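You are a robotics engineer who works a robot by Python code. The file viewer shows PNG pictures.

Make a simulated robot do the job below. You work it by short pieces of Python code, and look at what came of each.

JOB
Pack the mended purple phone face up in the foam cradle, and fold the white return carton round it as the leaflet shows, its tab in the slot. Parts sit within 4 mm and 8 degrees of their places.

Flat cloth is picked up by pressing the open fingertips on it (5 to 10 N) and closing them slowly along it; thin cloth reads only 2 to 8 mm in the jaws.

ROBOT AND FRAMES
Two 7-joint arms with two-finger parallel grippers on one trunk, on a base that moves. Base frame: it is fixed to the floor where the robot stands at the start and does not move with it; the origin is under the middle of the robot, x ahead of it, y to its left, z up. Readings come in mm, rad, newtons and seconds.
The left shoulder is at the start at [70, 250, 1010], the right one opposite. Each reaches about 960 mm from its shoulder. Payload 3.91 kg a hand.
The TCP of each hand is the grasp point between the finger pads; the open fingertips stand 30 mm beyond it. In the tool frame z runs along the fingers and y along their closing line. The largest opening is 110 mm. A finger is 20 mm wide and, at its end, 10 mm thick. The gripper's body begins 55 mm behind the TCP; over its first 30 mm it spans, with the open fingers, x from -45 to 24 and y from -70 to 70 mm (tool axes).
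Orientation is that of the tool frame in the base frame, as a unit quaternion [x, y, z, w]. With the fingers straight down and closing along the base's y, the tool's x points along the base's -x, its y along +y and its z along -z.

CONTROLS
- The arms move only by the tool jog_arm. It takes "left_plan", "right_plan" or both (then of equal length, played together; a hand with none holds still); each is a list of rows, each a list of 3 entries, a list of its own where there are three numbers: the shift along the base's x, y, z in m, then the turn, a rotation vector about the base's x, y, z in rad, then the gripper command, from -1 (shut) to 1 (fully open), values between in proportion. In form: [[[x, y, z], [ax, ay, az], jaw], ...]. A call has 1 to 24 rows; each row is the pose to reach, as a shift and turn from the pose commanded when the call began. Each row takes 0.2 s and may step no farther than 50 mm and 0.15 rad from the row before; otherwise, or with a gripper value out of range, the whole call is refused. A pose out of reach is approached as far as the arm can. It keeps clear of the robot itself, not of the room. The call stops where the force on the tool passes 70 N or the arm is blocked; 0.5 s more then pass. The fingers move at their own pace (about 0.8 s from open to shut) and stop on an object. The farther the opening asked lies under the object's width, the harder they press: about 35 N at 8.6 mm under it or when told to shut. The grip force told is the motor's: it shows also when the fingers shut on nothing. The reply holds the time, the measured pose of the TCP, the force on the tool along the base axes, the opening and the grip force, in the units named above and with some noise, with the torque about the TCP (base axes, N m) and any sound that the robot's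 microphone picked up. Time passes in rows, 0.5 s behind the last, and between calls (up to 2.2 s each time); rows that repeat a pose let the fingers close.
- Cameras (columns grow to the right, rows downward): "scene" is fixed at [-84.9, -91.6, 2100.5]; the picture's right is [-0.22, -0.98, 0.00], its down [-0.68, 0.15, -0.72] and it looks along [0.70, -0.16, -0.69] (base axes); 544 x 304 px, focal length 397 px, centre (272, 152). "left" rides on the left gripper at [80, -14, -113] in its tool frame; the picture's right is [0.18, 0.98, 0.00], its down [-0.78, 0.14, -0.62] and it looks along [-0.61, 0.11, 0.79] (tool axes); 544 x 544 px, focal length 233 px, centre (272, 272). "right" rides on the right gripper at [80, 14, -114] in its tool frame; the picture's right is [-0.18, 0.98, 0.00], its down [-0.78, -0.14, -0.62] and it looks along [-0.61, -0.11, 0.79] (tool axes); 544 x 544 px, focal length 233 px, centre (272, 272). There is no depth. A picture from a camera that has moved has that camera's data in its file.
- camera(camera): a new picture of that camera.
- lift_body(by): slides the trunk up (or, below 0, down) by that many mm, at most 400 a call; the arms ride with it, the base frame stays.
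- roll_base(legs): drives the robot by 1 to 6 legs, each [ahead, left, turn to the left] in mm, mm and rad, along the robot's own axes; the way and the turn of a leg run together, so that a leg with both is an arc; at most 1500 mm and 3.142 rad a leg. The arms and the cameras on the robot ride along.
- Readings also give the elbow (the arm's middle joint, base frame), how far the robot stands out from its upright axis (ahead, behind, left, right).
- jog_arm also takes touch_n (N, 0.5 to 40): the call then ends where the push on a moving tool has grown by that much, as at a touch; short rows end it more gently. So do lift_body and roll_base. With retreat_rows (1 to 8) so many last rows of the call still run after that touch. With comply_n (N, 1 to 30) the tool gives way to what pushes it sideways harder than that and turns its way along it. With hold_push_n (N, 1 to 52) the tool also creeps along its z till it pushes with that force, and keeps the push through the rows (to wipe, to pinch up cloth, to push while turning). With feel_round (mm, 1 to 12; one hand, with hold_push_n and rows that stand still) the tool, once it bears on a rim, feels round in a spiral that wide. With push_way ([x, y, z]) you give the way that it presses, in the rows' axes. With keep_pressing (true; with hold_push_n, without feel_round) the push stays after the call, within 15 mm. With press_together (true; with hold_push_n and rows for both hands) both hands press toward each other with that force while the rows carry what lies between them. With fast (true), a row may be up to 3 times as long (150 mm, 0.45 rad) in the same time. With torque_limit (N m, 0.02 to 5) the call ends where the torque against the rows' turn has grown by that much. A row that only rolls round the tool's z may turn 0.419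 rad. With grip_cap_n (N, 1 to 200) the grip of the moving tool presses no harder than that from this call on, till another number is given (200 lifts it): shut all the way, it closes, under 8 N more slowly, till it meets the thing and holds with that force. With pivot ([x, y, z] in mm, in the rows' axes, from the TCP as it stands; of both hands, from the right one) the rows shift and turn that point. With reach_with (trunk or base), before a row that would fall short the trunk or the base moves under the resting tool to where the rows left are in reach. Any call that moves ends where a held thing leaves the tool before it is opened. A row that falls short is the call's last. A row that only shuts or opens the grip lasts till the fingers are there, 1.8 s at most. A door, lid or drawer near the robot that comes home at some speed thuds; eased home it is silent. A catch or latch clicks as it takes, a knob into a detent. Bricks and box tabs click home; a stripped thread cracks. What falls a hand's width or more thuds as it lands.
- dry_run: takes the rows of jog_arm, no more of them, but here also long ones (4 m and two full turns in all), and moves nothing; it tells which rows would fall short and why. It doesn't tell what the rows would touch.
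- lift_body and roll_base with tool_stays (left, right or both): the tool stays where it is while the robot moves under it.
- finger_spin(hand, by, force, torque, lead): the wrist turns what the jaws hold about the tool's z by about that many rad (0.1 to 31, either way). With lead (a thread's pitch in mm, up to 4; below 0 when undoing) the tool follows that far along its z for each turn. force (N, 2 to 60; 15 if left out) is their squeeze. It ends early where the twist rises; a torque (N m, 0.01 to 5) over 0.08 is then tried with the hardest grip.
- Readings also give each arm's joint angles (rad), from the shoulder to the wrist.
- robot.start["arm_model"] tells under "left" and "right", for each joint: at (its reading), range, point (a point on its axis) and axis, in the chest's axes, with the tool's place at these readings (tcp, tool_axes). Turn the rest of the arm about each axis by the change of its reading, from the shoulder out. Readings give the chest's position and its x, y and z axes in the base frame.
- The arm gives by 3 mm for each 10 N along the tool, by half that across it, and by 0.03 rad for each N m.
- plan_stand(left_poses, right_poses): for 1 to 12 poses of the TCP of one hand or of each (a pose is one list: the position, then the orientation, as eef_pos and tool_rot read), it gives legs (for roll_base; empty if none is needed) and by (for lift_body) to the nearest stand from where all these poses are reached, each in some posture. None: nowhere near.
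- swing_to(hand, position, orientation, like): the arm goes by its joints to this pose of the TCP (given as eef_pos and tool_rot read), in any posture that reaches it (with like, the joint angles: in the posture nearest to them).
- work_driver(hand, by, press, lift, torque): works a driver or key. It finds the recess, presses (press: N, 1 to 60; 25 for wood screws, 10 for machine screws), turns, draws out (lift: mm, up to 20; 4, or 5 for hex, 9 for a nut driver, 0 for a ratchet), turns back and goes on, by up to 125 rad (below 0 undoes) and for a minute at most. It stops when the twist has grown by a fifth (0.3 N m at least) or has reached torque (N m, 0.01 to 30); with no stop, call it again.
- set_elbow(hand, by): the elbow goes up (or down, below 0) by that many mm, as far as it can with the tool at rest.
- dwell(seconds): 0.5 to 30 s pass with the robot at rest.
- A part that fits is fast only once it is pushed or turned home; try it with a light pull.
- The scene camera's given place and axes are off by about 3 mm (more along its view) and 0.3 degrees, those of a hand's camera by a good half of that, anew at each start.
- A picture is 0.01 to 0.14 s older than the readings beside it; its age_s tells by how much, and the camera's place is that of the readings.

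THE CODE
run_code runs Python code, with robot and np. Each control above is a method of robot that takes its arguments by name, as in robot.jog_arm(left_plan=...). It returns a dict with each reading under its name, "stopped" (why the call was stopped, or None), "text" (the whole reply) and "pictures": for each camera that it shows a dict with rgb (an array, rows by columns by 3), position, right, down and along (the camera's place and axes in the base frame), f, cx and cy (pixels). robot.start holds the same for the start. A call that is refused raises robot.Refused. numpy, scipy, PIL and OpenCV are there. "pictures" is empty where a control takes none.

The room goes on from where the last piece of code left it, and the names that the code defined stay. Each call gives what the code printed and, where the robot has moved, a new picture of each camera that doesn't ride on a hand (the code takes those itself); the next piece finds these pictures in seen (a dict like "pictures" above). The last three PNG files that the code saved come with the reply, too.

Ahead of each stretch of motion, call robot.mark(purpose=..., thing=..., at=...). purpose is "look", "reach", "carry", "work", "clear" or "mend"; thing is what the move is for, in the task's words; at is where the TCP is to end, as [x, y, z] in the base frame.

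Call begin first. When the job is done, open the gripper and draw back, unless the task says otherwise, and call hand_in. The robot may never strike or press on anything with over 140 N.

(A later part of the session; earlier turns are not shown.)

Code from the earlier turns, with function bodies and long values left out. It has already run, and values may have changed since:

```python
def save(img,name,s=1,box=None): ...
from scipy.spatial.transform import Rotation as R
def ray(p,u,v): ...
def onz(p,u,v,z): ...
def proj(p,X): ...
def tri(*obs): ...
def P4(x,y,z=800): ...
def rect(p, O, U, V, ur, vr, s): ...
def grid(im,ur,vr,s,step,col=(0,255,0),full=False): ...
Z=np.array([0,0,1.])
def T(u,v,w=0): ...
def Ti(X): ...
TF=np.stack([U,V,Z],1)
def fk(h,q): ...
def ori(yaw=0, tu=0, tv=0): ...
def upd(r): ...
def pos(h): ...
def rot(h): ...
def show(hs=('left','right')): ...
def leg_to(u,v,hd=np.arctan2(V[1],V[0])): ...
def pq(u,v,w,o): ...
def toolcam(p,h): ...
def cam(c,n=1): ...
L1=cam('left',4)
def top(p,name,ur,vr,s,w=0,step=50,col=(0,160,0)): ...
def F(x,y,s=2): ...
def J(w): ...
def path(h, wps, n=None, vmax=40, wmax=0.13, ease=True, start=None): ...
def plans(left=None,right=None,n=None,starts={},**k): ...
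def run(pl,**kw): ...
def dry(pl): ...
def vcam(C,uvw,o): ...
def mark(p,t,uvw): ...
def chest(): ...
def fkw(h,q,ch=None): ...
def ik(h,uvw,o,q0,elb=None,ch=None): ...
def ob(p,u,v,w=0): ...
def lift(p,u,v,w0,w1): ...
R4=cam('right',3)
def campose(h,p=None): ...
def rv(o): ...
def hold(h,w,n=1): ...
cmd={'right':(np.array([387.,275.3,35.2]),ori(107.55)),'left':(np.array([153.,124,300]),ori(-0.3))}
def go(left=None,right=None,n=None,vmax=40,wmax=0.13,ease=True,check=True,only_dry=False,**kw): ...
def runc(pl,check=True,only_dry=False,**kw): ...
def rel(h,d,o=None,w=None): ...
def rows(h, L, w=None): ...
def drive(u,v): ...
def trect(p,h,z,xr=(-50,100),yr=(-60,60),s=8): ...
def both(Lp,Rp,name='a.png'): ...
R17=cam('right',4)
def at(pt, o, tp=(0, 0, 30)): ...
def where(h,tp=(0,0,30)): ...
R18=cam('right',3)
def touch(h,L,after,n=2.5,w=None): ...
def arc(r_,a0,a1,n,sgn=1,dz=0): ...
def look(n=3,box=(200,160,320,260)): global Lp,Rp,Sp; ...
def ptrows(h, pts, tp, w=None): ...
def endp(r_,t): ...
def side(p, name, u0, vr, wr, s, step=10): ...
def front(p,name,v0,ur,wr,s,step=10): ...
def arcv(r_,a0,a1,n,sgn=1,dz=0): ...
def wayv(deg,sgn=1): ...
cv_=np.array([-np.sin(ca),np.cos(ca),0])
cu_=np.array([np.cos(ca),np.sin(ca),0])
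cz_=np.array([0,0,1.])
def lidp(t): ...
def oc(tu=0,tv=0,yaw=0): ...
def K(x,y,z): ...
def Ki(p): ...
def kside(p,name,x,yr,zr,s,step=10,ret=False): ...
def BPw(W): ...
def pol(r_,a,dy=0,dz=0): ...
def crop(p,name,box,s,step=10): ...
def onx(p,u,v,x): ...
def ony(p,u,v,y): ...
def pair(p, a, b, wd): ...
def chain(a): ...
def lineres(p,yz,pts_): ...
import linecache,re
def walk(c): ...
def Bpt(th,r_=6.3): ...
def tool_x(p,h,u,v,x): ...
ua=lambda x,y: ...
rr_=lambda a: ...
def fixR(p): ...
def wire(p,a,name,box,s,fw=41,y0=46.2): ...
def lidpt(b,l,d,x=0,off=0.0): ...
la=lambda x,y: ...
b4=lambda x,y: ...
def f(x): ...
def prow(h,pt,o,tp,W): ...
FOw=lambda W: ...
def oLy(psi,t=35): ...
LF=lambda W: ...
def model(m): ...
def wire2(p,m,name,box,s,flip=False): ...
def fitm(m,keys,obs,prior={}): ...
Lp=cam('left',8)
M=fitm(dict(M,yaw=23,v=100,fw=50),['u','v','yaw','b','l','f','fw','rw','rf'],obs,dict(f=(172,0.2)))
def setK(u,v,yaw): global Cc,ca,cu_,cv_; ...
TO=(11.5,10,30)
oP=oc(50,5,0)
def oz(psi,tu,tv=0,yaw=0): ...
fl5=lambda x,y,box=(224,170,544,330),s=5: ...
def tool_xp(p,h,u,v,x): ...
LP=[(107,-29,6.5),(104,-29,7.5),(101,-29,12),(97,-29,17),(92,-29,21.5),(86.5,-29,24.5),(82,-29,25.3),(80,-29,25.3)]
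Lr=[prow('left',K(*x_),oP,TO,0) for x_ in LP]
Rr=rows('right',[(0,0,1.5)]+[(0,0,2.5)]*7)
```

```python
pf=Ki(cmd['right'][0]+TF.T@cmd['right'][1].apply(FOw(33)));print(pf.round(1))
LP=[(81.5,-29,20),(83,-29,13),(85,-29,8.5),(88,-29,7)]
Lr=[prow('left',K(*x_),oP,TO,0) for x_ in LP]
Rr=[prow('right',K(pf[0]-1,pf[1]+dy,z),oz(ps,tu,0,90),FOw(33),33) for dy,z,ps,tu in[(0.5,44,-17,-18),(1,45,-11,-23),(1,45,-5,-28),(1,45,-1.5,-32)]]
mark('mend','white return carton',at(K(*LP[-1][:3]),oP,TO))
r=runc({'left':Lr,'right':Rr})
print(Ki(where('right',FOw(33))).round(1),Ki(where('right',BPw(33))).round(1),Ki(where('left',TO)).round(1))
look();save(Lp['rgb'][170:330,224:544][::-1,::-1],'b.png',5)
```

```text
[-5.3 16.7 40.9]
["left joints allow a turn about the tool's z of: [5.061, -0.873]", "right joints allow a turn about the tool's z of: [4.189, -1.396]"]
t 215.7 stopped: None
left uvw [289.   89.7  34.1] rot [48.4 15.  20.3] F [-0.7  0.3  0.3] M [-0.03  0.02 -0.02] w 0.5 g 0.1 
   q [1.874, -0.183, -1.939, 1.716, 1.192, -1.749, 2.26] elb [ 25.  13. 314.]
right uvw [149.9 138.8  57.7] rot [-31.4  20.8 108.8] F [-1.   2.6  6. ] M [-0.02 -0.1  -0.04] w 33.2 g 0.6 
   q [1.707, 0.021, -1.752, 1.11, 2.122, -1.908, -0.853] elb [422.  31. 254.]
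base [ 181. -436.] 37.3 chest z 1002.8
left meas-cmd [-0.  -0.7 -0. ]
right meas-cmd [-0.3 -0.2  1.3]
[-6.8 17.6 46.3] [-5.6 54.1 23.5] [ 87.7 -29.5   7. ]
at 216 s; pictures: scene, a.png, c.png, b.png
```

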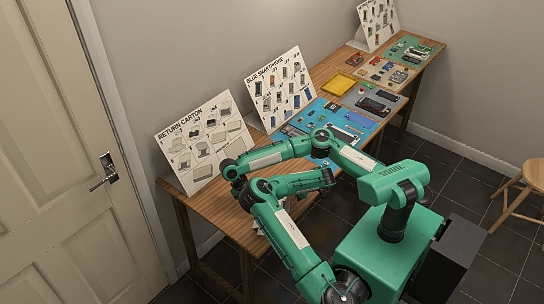

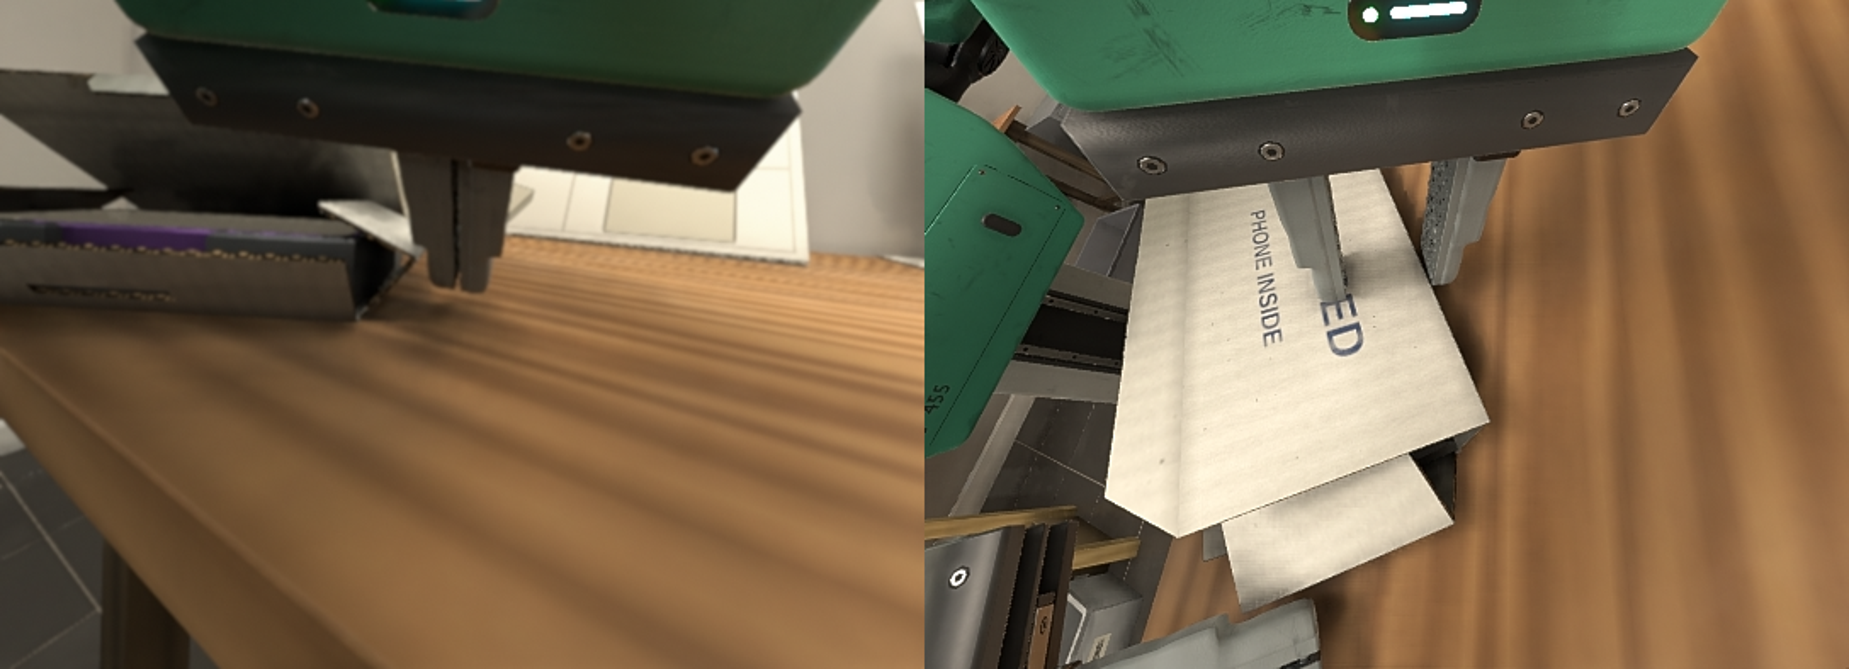

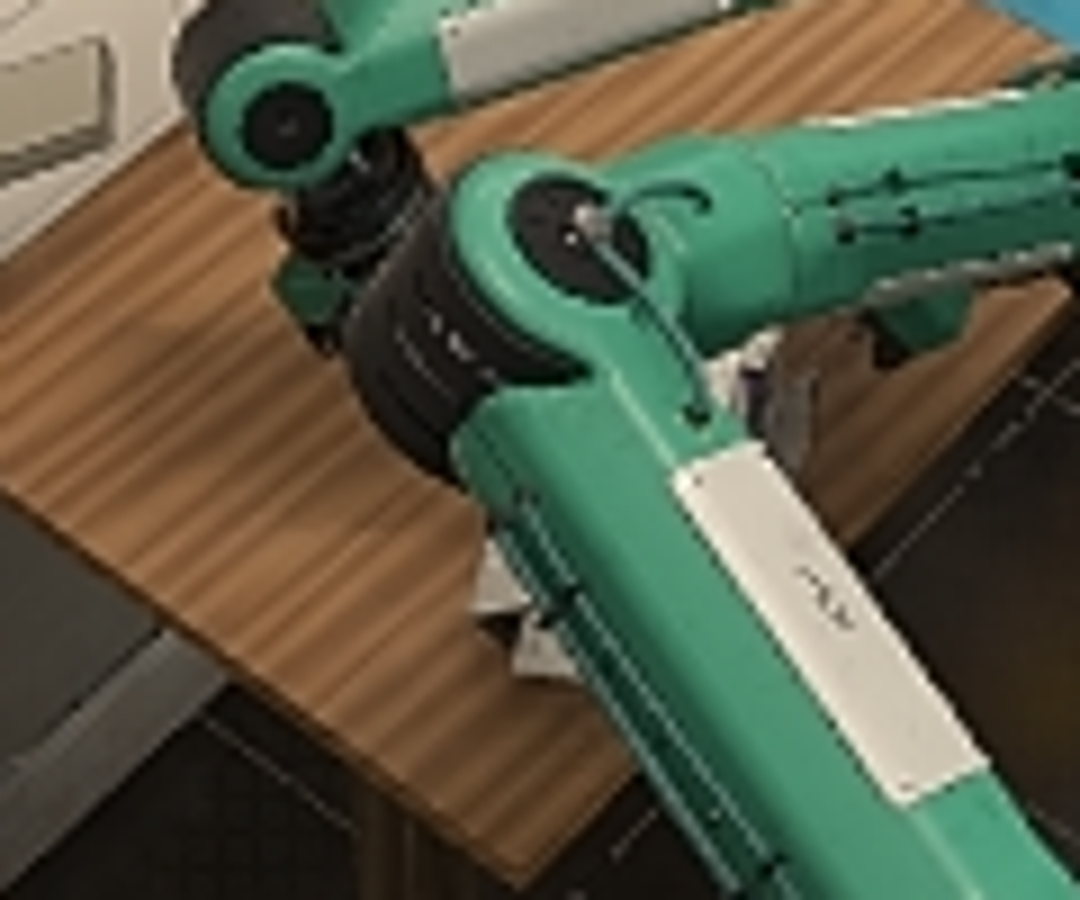

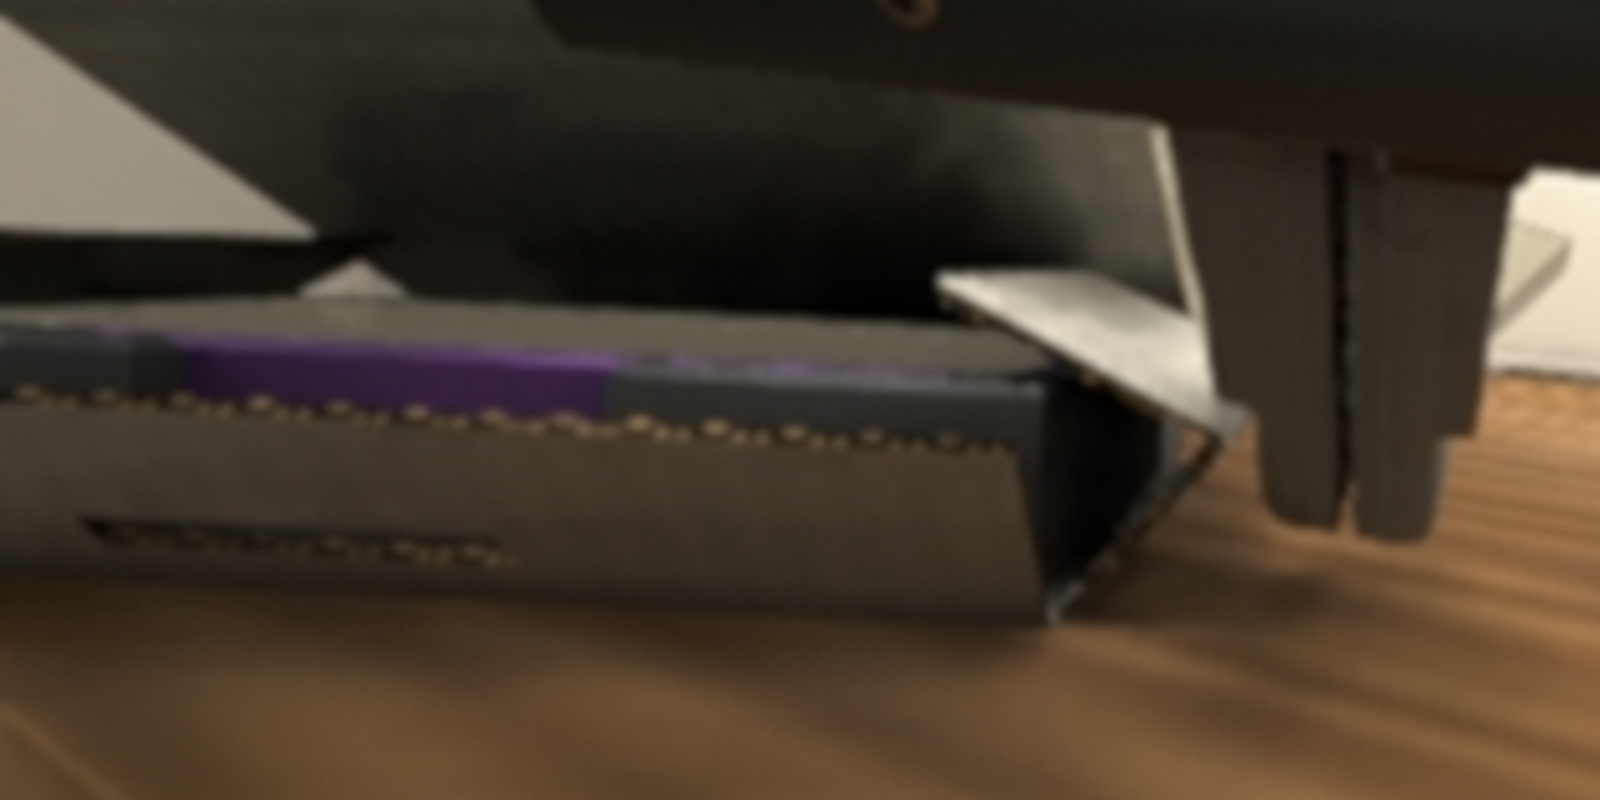

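```python
Lp=cam('left',8);Rp=fixR(cam('right',6))
obs=[(Rp,'HR',ua(1488,422)),(Rp,('HR','HL'),ua(1378,170)),(Rp,'CR',ua(1180,537)),(Rp,('CR','CL'),ua(1190,200)),(Rp,'ER',ua(1105,497)),(Rp,('ER','EL'),ua(1144,200)),(Rp,'WbR',ua(1455,522)),(Rp,'WfR',ua(1242,611)),(Rp,('WbR','TbR'),ua(1409,454)),(Rp,('WfR','TfR'),ua(1222,523)),
(Lp,'F0R',fl5(1050,617)),(Lp,('F0R','F0L'),fl5(10,573)),(Lp,'WfR',fl5(1222,440)),(Lp,'TfR',fl5(938,280)),(Lp,'F1R',fl5(1012,443)),(Lp,('F1R','F1L'),fl5(10,392)),(Lp,('ER','EL'),la(10,70))]
M=fitm(dict(M,u=165,v=75,b=60,l=155,f=158,rw=50,rf=20),['u','v','yaw','b','l','f','fw','rw','rf'],obs);M['lf']=M['rf'];M['lw']=M['rw']
wire2(Lp,M,'a.png',(224,170,544,330),5,True);wire2(Rp,M,'b.png',(140,0,464,300),4,True)
for k in('WfR','WbR','TbR','HR','ER','tR','F0R','F0L'): print(k,Ti(model(M)[k]).round(1),Ki(Ti(model(M)[k])).round(1))
```

```text
{'u': 168.6, 'v': 66.4, 'yaw': 30.0, 'b': 46.4, 'l': 149.8, 'f': 147.3, 't': 87.0, 'fw': 51.1, 'rw': 48.0, 'rf': 23.6, 'lw': 35.3, 'lf': 37.0} [ 0.5  0.8 -0.7  0.2  2.2 -0.9  0.6 -2.9 -1.4  2.1  1.4  0.3  1.   3.
 -3.  -0.3  0.2 -2.8 -1.4  0.4 -2.2 -0.2  0.1 -0.3 -0.3 -0.9]
WfR [278.3  78.5  22.5] [ 85.8 -51.2  22.5]
WbR [233.8 155.5  22.5] [76.2 37.3 22.5]
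TbR [206.8 128.9  38.5] [40.8 23.9 38.5]
HR [205.6 165.9  23.7] [54.7 58.2 23.7]
ER [243.2  72.9  82.5] [ 51.4 -42.1  82.5]
tR [202.1  42.5  74.6] [  1.5 -53.1  74.6]
F0R [262.6  67.4   1.2] [ 66.9 -54.9   1.2]
F0L [121.  -14.5   1.2] [-95.8 -72.4   1.2]
at 216 s; pictures: a.png, b.png
```

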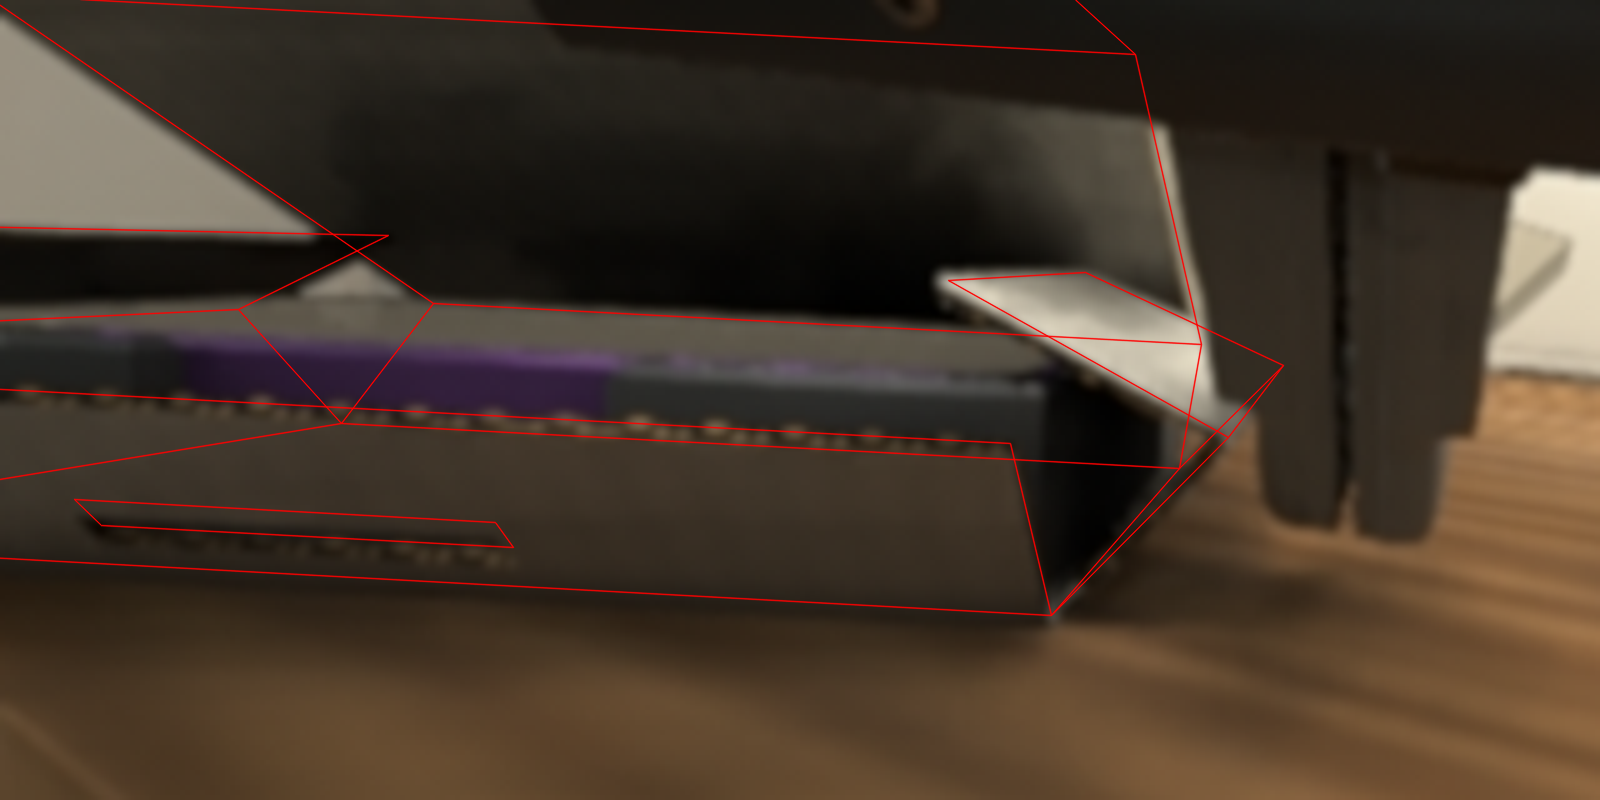

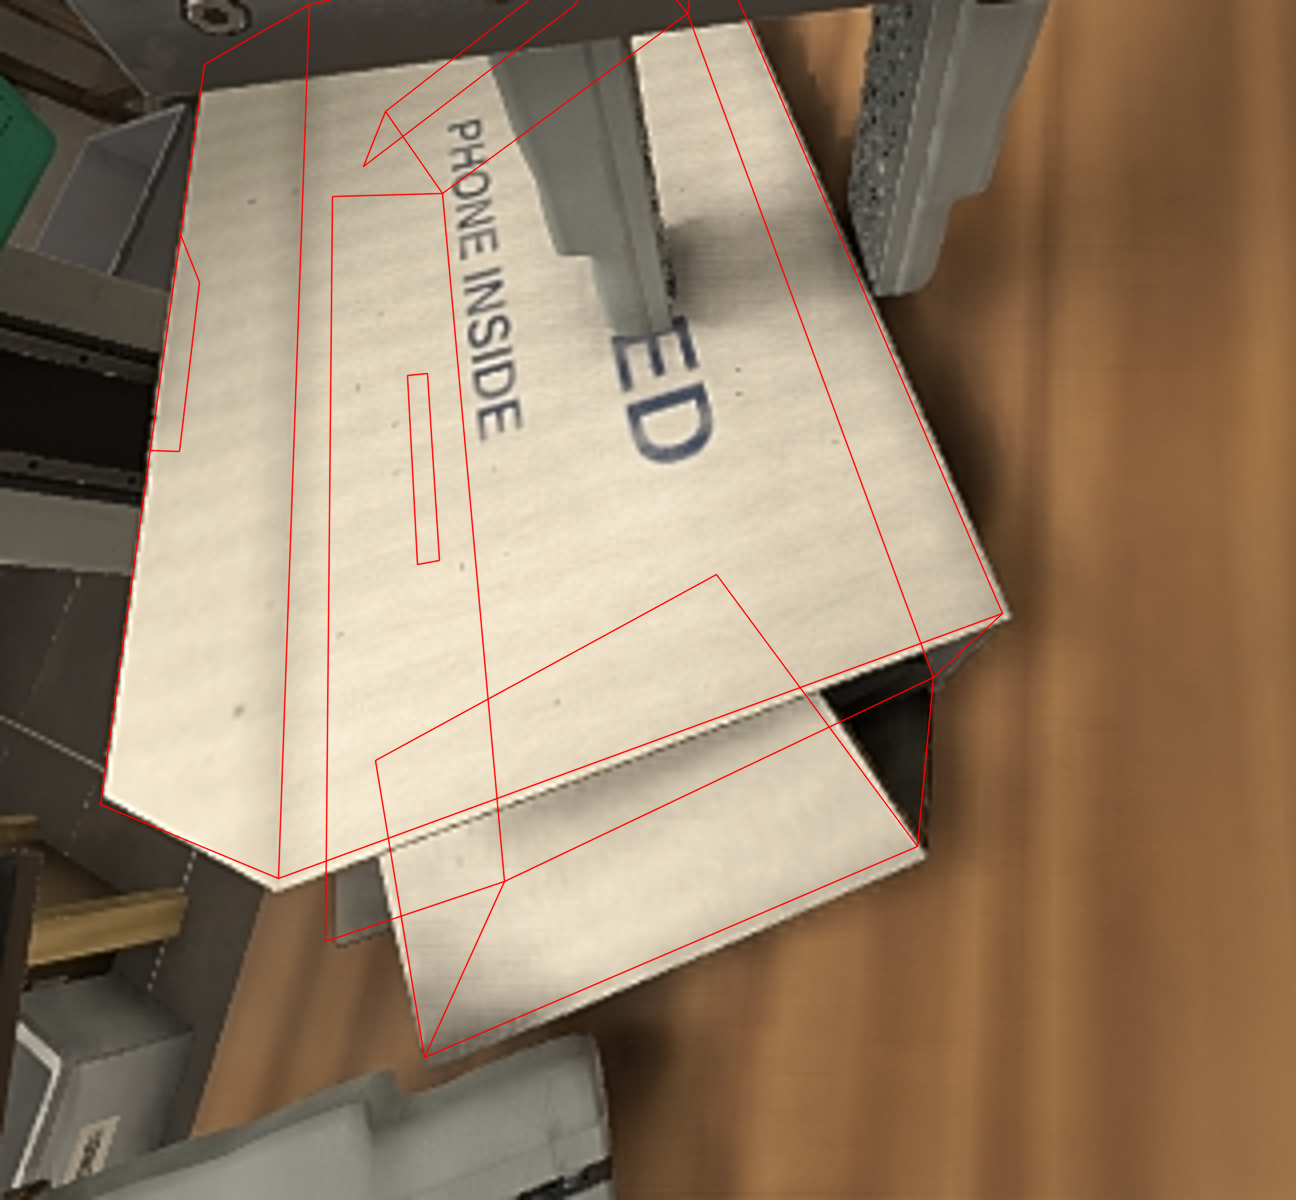

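```python
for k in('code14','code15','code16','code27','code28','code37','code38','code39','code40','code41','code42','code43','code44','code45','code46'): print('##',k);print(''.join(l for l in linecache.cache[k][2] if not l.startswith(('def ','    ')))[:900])
pics={k:v for k,v in globals().items() if isinstance(v,dict) and 'rgb' in v}
print({k:Ti(np.array(v['position'])).round().tolist() for k,v in pics.items()})
```

```text
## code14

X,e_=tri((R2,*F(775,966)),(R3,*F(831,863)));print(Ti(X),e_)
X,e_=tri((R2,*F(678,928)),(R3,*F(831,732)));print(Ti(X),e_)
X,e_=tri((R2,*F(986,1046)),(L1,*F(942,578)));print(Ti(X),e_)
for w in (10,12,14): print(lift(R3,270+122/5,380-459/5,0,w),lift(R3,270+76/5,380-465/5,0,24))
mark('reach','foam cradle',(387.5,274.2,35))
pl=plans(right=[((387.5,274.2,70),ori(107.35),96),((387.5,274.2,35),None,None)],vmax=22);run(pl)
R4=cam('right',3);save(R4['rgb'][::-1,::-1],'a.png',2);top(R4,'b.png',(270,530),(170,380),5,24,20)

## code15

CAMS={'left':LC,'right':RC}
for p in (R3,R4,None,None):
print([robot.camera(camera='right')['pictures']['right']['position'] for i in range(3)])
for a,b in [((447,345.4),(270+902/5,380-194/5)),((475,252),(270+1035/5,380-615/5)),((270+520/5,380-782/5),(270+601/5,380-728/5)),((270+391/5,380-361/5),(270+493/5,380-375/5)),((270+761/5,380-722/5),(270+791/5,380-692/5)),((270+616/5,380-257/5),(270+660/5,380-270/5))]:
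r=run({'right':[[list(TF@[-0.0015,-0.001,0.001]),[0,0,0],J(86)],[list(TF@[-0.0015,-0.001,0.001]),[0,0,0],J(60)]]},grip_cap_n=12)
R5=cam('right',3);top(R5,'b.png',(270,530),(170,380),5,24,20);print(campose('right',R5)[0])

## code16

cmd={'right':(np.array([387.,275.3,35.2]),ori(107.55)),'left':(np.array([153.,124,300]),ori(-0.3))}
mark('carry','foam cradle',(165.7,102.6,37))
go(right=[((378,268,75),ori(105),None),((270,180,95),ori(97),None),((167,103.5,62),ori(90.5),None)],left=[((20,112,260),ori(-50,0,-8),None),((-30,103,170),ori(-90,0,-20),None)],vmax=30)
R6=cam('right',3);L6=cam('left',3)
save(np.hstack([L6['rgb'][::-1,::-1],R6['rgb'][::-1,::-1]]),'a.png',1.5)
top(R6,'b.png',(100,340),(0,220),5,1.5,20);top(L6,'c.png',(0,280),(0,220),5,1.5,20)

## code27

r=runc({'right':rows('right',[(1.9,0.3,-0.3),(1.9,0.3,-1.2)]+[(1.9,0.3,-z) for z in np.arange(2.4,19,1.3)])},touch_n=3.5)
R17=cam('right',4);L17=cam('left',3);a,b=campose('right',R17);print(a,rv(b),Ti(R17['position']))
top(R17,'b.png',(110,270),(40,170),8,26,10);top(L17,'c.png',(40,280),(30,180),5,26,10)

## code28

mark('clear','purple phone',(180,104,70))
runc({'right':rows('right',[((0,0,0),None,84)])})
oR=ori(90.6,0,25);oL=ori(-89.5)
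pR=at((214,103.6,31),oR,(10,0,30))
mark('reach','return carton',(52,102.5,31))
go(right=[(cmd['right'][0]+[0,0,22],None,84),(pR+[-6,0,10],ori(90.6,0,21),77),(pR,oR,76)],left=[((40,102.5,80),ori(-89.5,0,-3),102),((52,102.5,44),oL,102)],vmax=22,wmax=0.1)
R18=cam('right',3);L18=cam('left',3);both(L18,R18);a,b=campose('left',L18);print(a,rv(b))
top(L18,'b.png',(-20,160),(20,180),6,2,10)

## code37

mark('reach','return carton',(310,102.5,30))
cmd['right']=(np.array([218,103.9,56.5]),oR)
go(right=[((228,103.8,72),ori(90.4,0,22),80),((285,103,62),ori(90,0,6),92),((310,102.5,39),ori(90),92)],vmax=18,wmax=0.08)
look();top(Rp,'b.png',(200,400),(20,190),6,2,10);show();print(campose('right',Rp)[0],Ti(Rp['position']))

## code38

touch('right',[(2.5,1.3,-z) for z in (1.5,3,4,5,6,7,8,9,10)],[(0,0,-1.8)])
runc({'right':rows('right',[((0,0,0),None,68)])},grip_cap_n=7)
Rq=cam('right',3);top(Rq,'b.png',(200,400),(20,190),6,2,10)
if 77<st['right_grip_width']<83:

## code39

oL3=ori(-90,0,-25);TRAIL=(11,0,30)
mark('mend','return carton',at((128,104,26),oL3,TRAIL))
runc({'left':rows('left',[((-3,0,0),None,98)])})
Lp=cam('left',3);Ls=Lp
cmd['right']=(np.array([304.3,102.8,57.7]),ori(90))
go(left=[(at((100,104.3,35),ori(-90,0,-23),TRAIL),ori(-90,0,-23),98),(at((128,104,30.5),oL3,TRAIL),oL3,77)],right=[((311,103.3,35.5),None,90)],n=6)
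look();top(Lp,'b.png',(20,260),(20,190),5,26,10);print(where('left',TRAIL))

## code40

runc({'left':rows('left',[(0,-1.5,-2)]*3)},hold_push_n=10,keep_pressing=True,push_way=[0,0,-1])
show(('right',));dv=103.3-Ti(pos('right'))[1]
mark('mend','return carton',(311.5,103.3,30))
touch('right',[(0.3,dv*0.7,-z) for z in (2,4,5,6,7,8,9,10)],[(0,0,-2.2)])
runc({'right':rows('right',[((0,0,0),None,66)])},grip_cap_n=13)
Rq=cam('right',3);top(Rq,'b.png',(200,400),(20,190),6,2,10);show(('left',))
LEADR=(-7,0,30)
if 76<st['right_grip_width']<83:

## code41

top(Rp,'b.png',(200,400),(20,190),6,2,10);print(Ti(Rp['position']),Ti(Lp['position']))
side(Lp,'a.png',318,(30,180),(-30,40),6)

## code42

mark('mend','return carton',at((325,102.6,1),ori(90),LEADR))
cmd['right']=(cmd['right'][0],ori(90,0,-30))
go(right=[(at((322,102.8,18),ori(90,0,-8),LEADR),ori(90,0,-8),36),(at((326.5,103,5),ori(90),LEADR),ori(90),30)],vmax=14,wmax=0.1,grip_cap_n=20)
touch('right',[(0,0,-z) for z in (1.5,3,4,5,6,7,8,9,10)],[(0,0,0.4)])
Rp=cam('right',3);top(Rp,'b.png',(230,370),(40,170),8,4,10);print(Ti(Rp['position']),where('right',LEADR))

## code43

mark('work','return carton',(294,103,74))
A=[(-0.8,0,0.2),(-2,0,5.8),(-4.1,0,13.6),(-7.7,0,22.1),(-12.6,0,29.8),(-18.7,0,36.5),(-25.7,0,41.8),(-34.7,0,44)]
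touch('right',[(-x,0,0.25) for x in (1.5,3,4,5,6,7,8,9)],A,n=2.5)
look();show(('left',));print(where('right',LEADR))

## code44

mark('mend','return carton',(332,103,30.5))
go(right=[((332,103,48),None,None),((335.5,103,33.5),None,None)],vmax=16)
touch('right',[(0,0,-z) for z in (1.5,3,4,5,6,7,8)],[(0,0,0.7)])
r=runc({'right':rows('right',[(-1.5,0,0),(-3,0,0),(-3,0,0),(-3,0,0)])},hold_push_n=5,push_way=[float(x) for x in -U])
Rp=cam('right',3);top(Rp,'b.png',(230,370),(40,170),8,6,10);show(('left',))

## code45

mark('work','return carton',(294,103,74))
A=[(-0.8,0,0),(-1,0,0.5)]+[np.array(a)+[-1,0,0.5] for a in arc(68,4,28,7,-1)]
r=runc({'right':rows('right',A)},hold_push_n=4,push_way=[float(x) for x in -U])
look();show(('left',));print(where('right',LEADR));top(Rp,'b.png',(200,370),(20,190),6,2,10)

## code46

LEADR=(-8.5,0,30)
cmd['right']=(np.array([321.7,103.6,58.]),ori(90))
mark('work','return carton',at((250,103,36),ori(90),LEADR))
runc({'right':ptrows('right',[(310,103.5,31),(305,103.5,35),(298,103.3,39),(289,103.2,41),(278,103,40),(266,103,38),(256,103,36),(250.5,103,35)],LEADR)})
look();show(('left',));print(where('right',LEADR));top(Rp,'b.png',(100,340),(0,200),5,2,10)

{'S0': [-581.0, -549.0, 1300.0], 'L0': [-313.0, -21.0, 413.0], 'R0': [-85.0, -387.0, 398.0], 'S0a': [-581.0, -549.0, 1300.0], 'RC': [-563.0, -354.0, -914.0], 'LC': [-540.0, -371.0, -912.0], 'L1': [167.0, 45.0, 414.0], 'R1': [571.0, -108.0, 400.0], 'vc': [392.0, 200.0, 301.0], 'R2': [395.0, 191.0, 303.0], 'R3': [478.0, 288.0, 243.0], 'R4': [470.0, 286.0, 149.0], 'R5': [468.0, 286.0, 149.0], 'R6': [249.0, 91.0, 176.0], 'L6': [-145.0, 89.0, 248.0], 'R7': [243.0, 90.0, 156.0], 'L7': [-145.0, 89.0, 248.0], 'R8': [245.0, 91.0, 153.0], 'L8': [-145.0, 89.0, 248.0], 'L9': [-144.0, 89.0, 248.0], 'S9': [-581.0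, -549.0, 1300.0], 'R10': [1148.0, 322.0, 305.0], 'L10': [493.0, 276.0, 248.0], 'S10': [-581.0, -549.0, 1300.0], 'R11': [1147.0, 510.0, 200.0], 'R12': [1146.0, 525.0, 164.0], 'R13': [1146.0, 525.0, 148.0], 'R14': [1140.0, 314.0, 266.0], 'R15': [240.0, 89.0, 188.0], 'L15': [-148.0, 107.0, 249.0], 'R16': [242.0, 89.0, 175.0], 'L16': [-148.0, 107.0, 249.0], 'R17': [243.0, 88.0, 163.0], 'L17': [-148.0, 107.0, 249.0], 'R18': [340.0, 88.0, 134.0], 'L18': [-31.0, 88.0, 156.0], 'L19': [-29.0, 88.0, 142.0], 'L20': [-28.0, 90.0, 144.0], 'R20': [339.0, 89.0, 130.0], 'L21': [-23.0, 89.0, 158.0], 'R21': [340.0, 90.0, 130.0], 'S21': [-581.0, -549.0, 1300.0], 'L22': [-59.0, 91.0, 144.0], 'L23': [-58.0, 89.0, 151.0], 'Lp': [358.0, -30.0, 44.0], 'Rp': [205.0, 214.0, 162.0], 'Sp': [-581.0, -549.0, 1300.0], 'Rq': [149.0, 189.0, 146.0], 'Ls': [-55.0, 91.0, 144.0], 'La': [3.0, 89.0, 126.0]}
at 216 s; pictures: none, as the robot has not moved
```

```python
save(np.hstack([R4['rgb'][::-1,::-1][200:],R18['rgb'][::-1,::-1][200:]]),'a.png',1.8)
top(R17,'b.png',(110,270),(40,170),8,26,10)
save(L1['rgb'][::-1,::-1][100:400,100:444],'c.png',4)
```

```text
at 216 s; pictures: a.png, b.png, c.png
```

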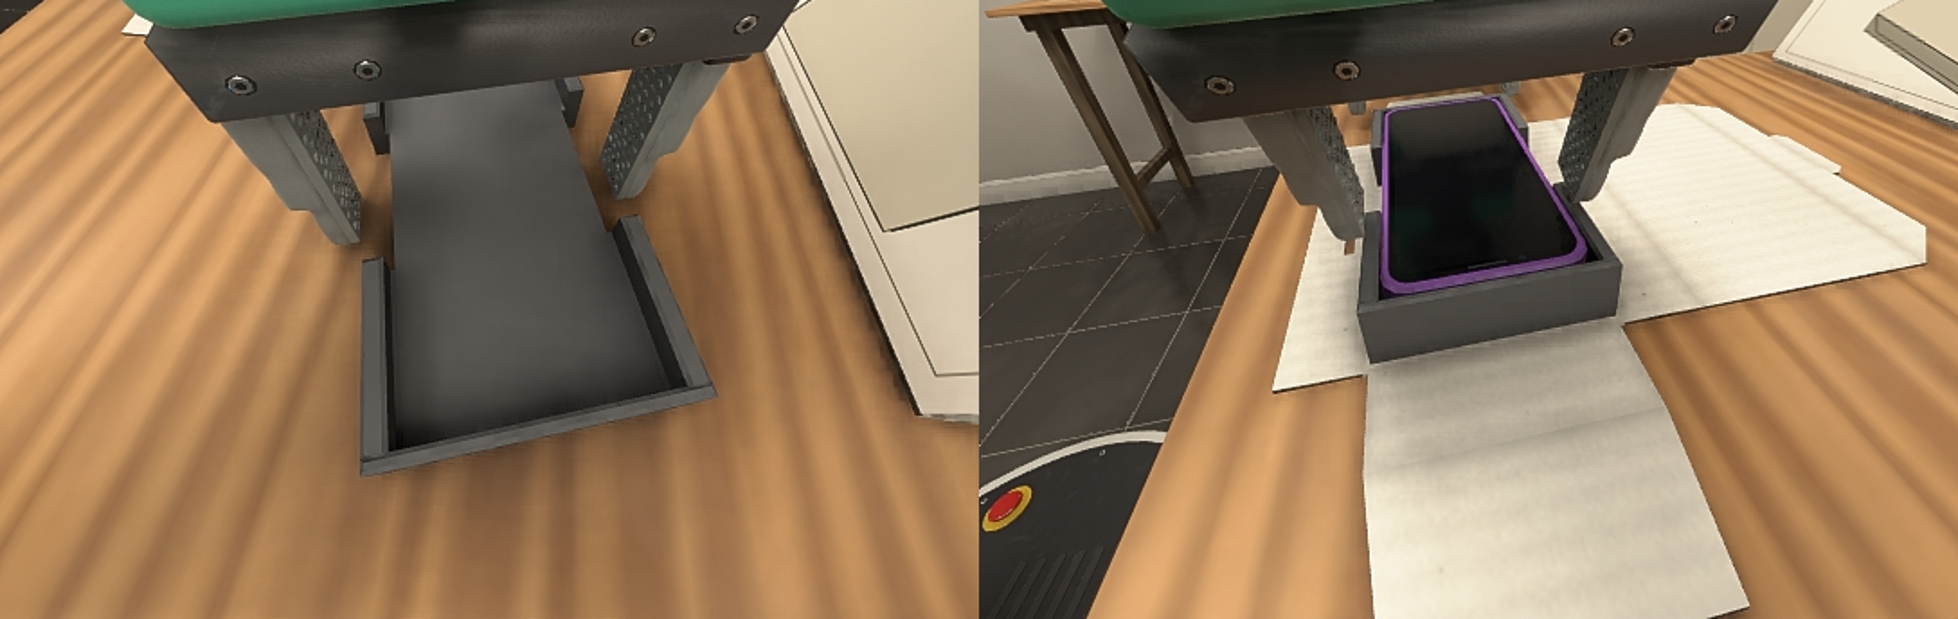

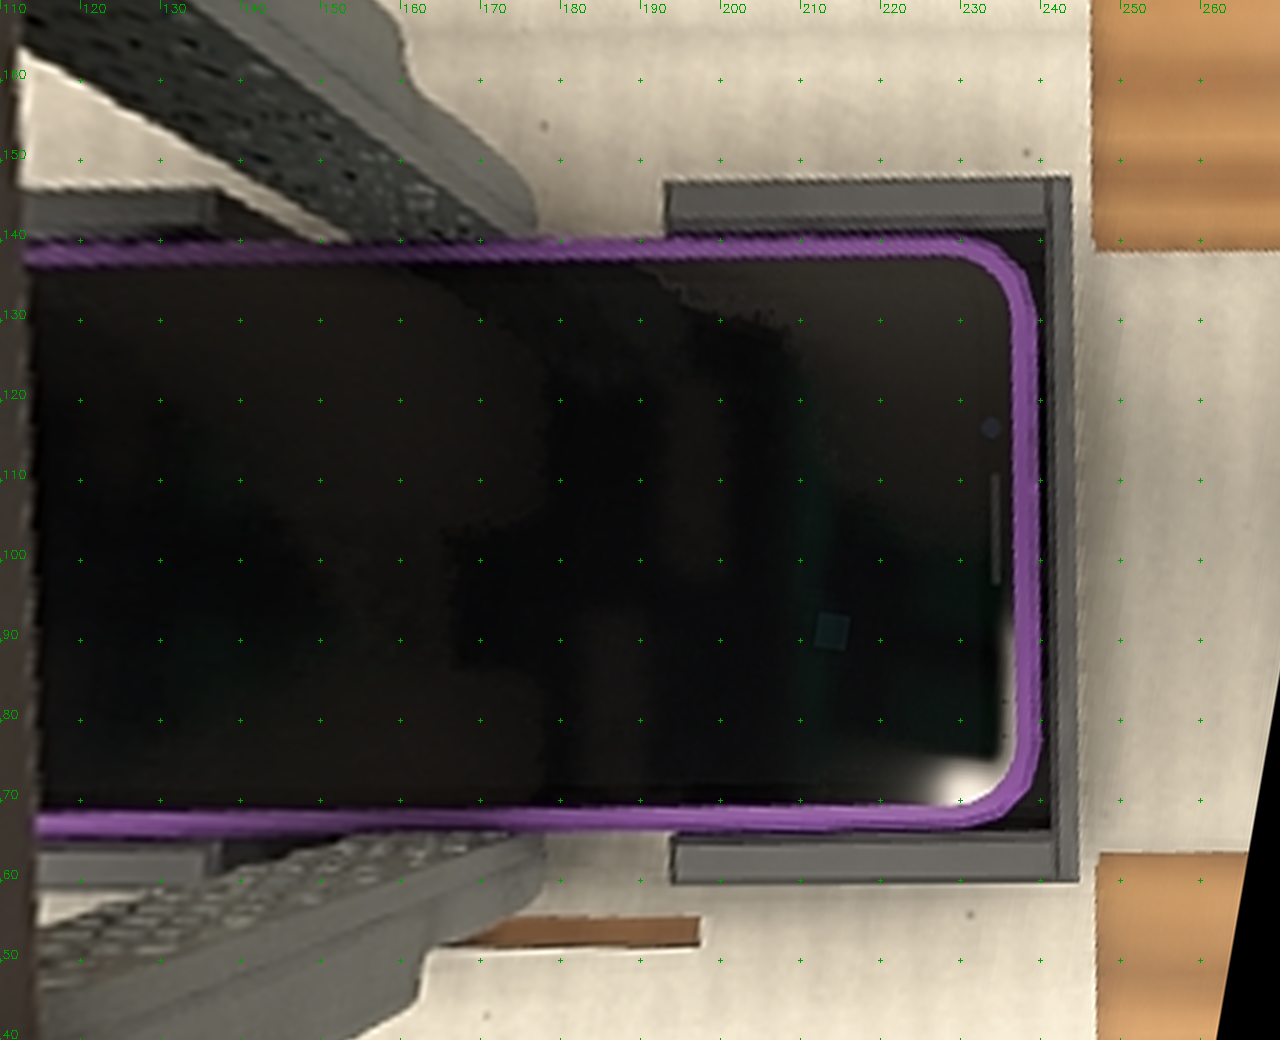

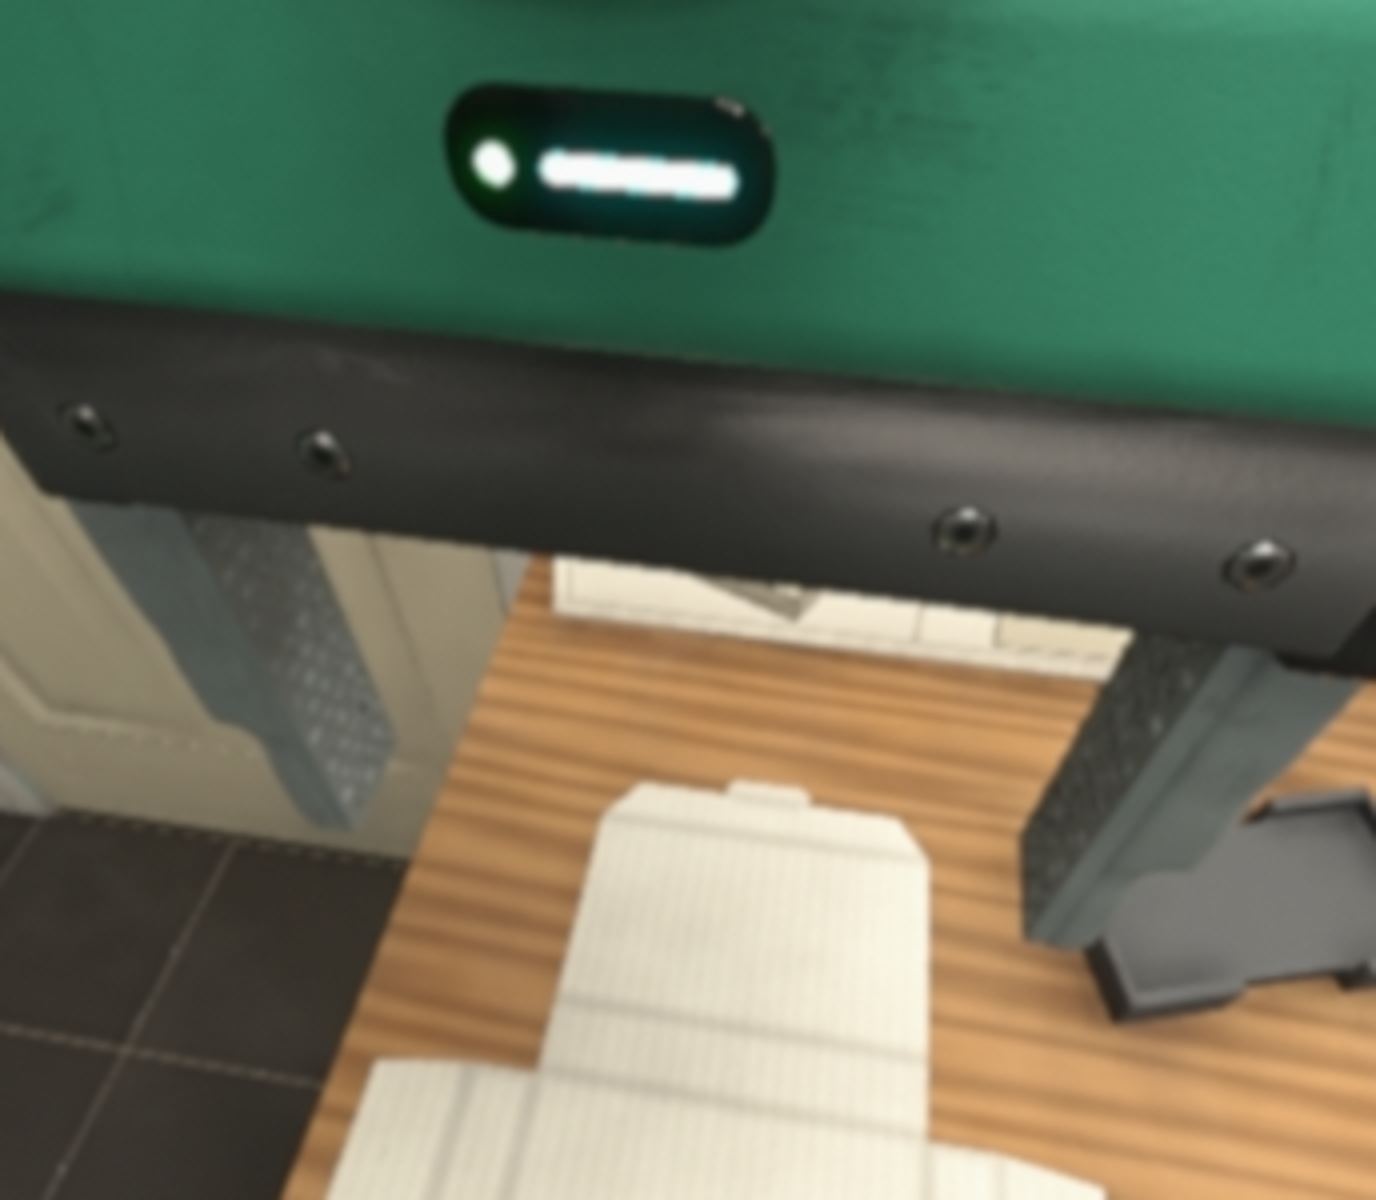

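```python
print([tool_x(Rp,'right',*ua(*q_),24) for q_ in[(1128,199),(1645,133),(1062,125),(1697,60)]])
setK(169,66.8,30)
pf=Ki(cmd['right'][0]+TF.T@cmd['right'][1].apply(FOw(33)));print(pf.round(1),Ki(cmd['left'][0]+TF.T@cmd['left'][1].apply(TO)).round(1))
oPark=ori(0,35)
Rw=[(at(K(pf[0]+3,52,53),oz(-6,-28,0,90),FOw(33)),oz(-6,-28,0,90),33),(at(K(28,74,66),oz(-4,-20,0,90),FOw(33)),oz(-4,-20,0,90),33),(at(K(38,78,110),oz(-1,-8,0,90),FOw(33)),oz(-1,-8,0,90),33)]
Lw=[(at(K(118,-75,16),oz(-9,48,4),TO),oz(-9,48,4),0),((275,-20,60),oz(-18,42,2),0),((205,-55,75),oPark,0)]
mark('mend','lid of the white return carton',Rw[-1][0])
r=go(left=Lw,right=Rw,n=9)
look()
```

```text
[array([ 24. ,  53.9, -55.5]), array([ 24. , -54. , -55.1]), array([ 24. ,  54.7, -73.7]), array([ 24. , -54.7, -72.7])]
[16.3 33.7 45. ] [105.1 -22.8   7. ]
9 left hand would fall short: row 3 (row 3: the arm would meet the other arm; short by 13.0 mm and 0.035 rad; another posture of the arm reaches the last pose; with reach_with the robot looks for a place from which the rows are in reach)
at 216 s; pictures: scene, a.png, c.png
```

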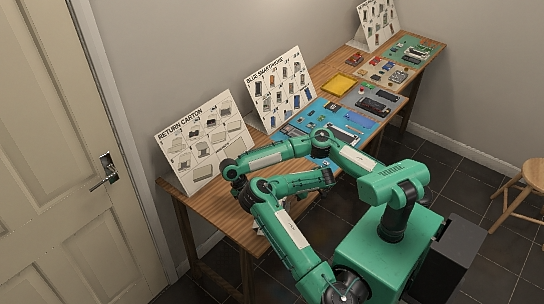

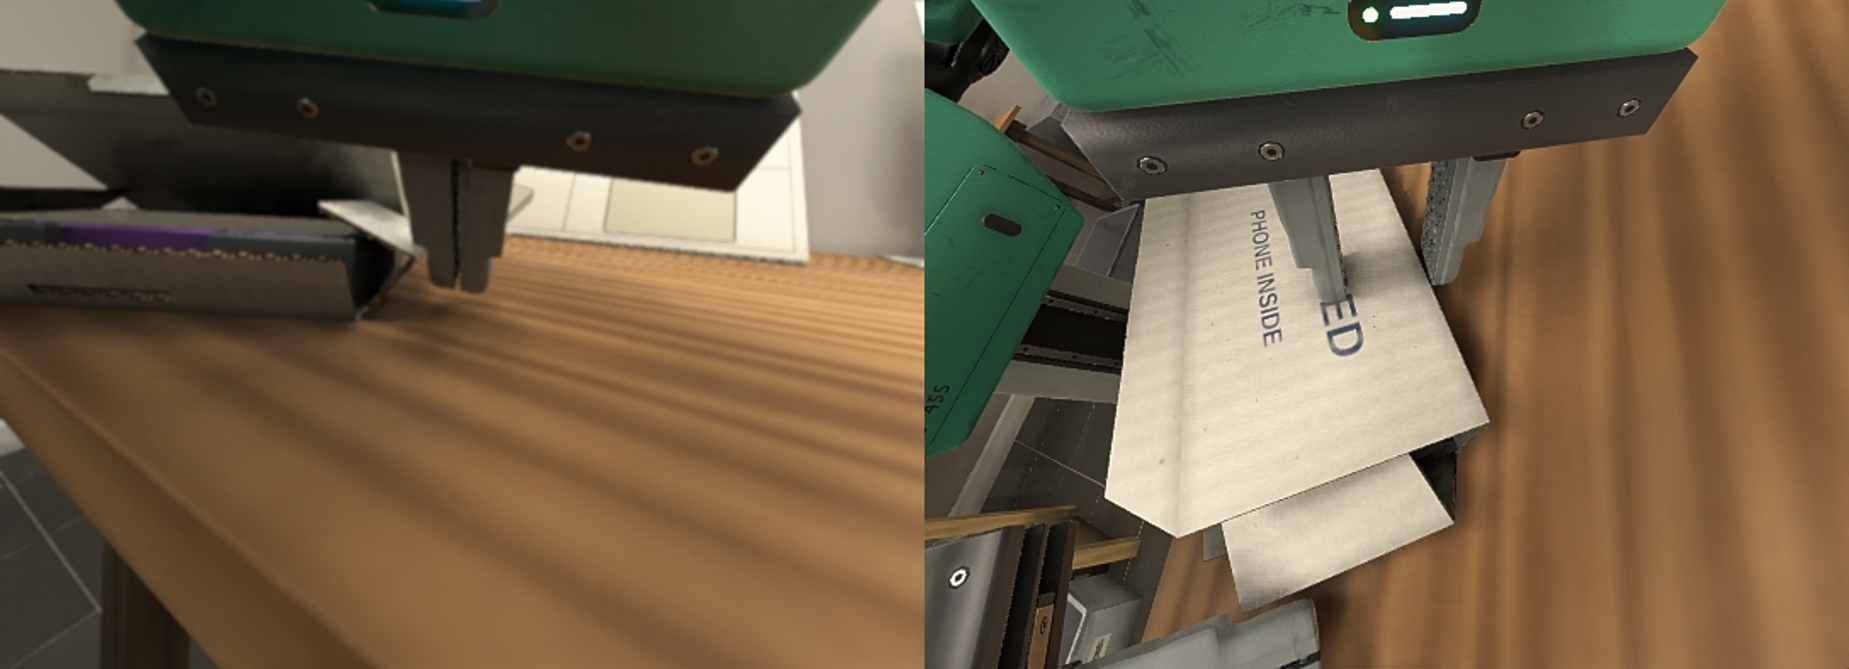

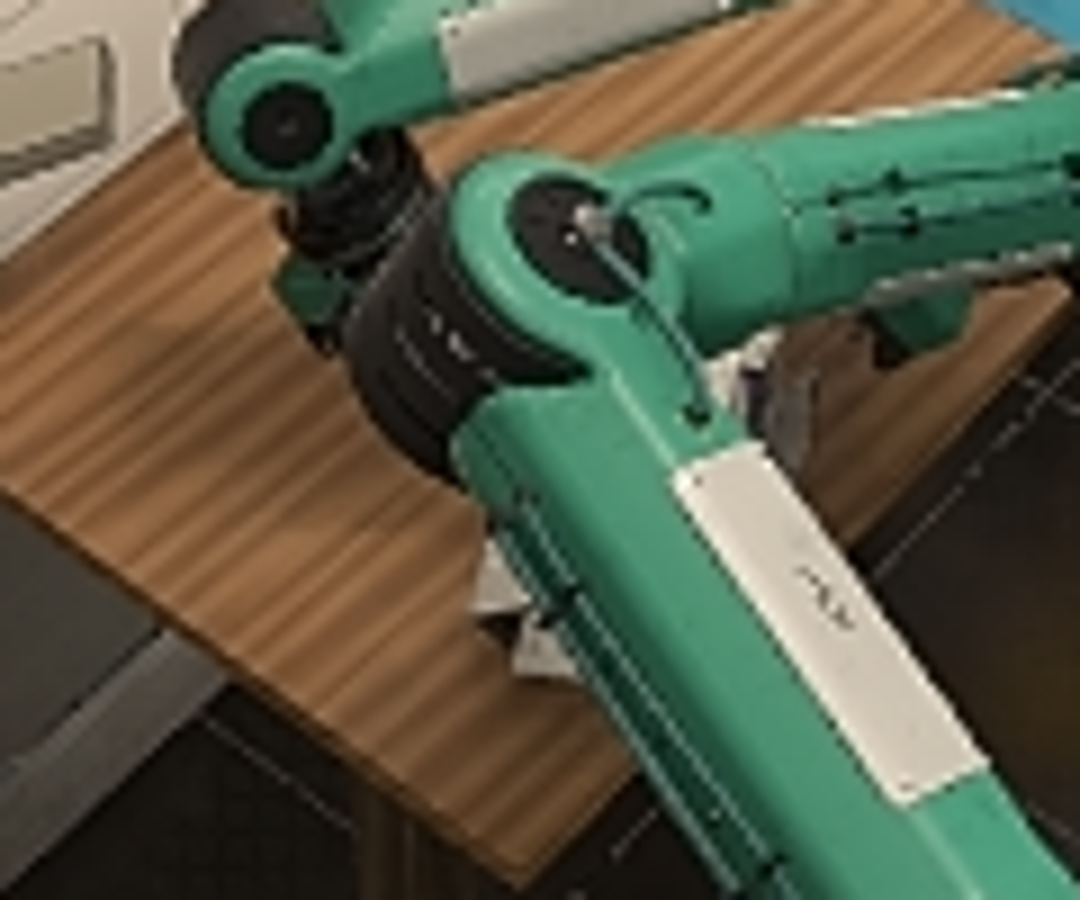

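```python
Lw=[((302,52,36),oz(-16,49,2),0),((296,0,42),oz(-26,46,0),0),((255,-42,60),ori(0,40),0),((205,-55,75),oPark,0)]
r=go(left=Lw,right=Rw,n=10)
look()
```

```text
["left joints allow a turn about the tool's z of: [5.411, -0.873]", "right joints allow a turn about the tool's z of: [4.363, -2.094]"]
t 218.3 stopped: None
left uvw [206.1 -55.4  75.4] rot [35.3 -0.  -0. ] F [-0.3 -0.   0.3] M [-0.02 -0.03 -0.02] w 0.5 g 0.0 
   q [1.944, 0.127, -1.726, 2.346, 1.267, -1.611, 2.234] elb [-97.  11. 346.]
right uvw [147.1 179.8 134.3] rot [ -8.3   5.1 118.7] F [0.3 0.  0. ] M [-0.02  0.03  0.02] w 32.8 g 0.1 
   q [1.897, 0.103, -1.749, 1.241, 1.998, -1.662, -0.976] elb [457.  11. 327.]
base [ 181. -436.] 37.3 chest z 1003.1
left meas-cmd [ 1.1 -0.4  0.4]
right meas-cmd [ 0.3  0.5 -1.7]
at 218 s; pictures: scene, a.png, c.png
```

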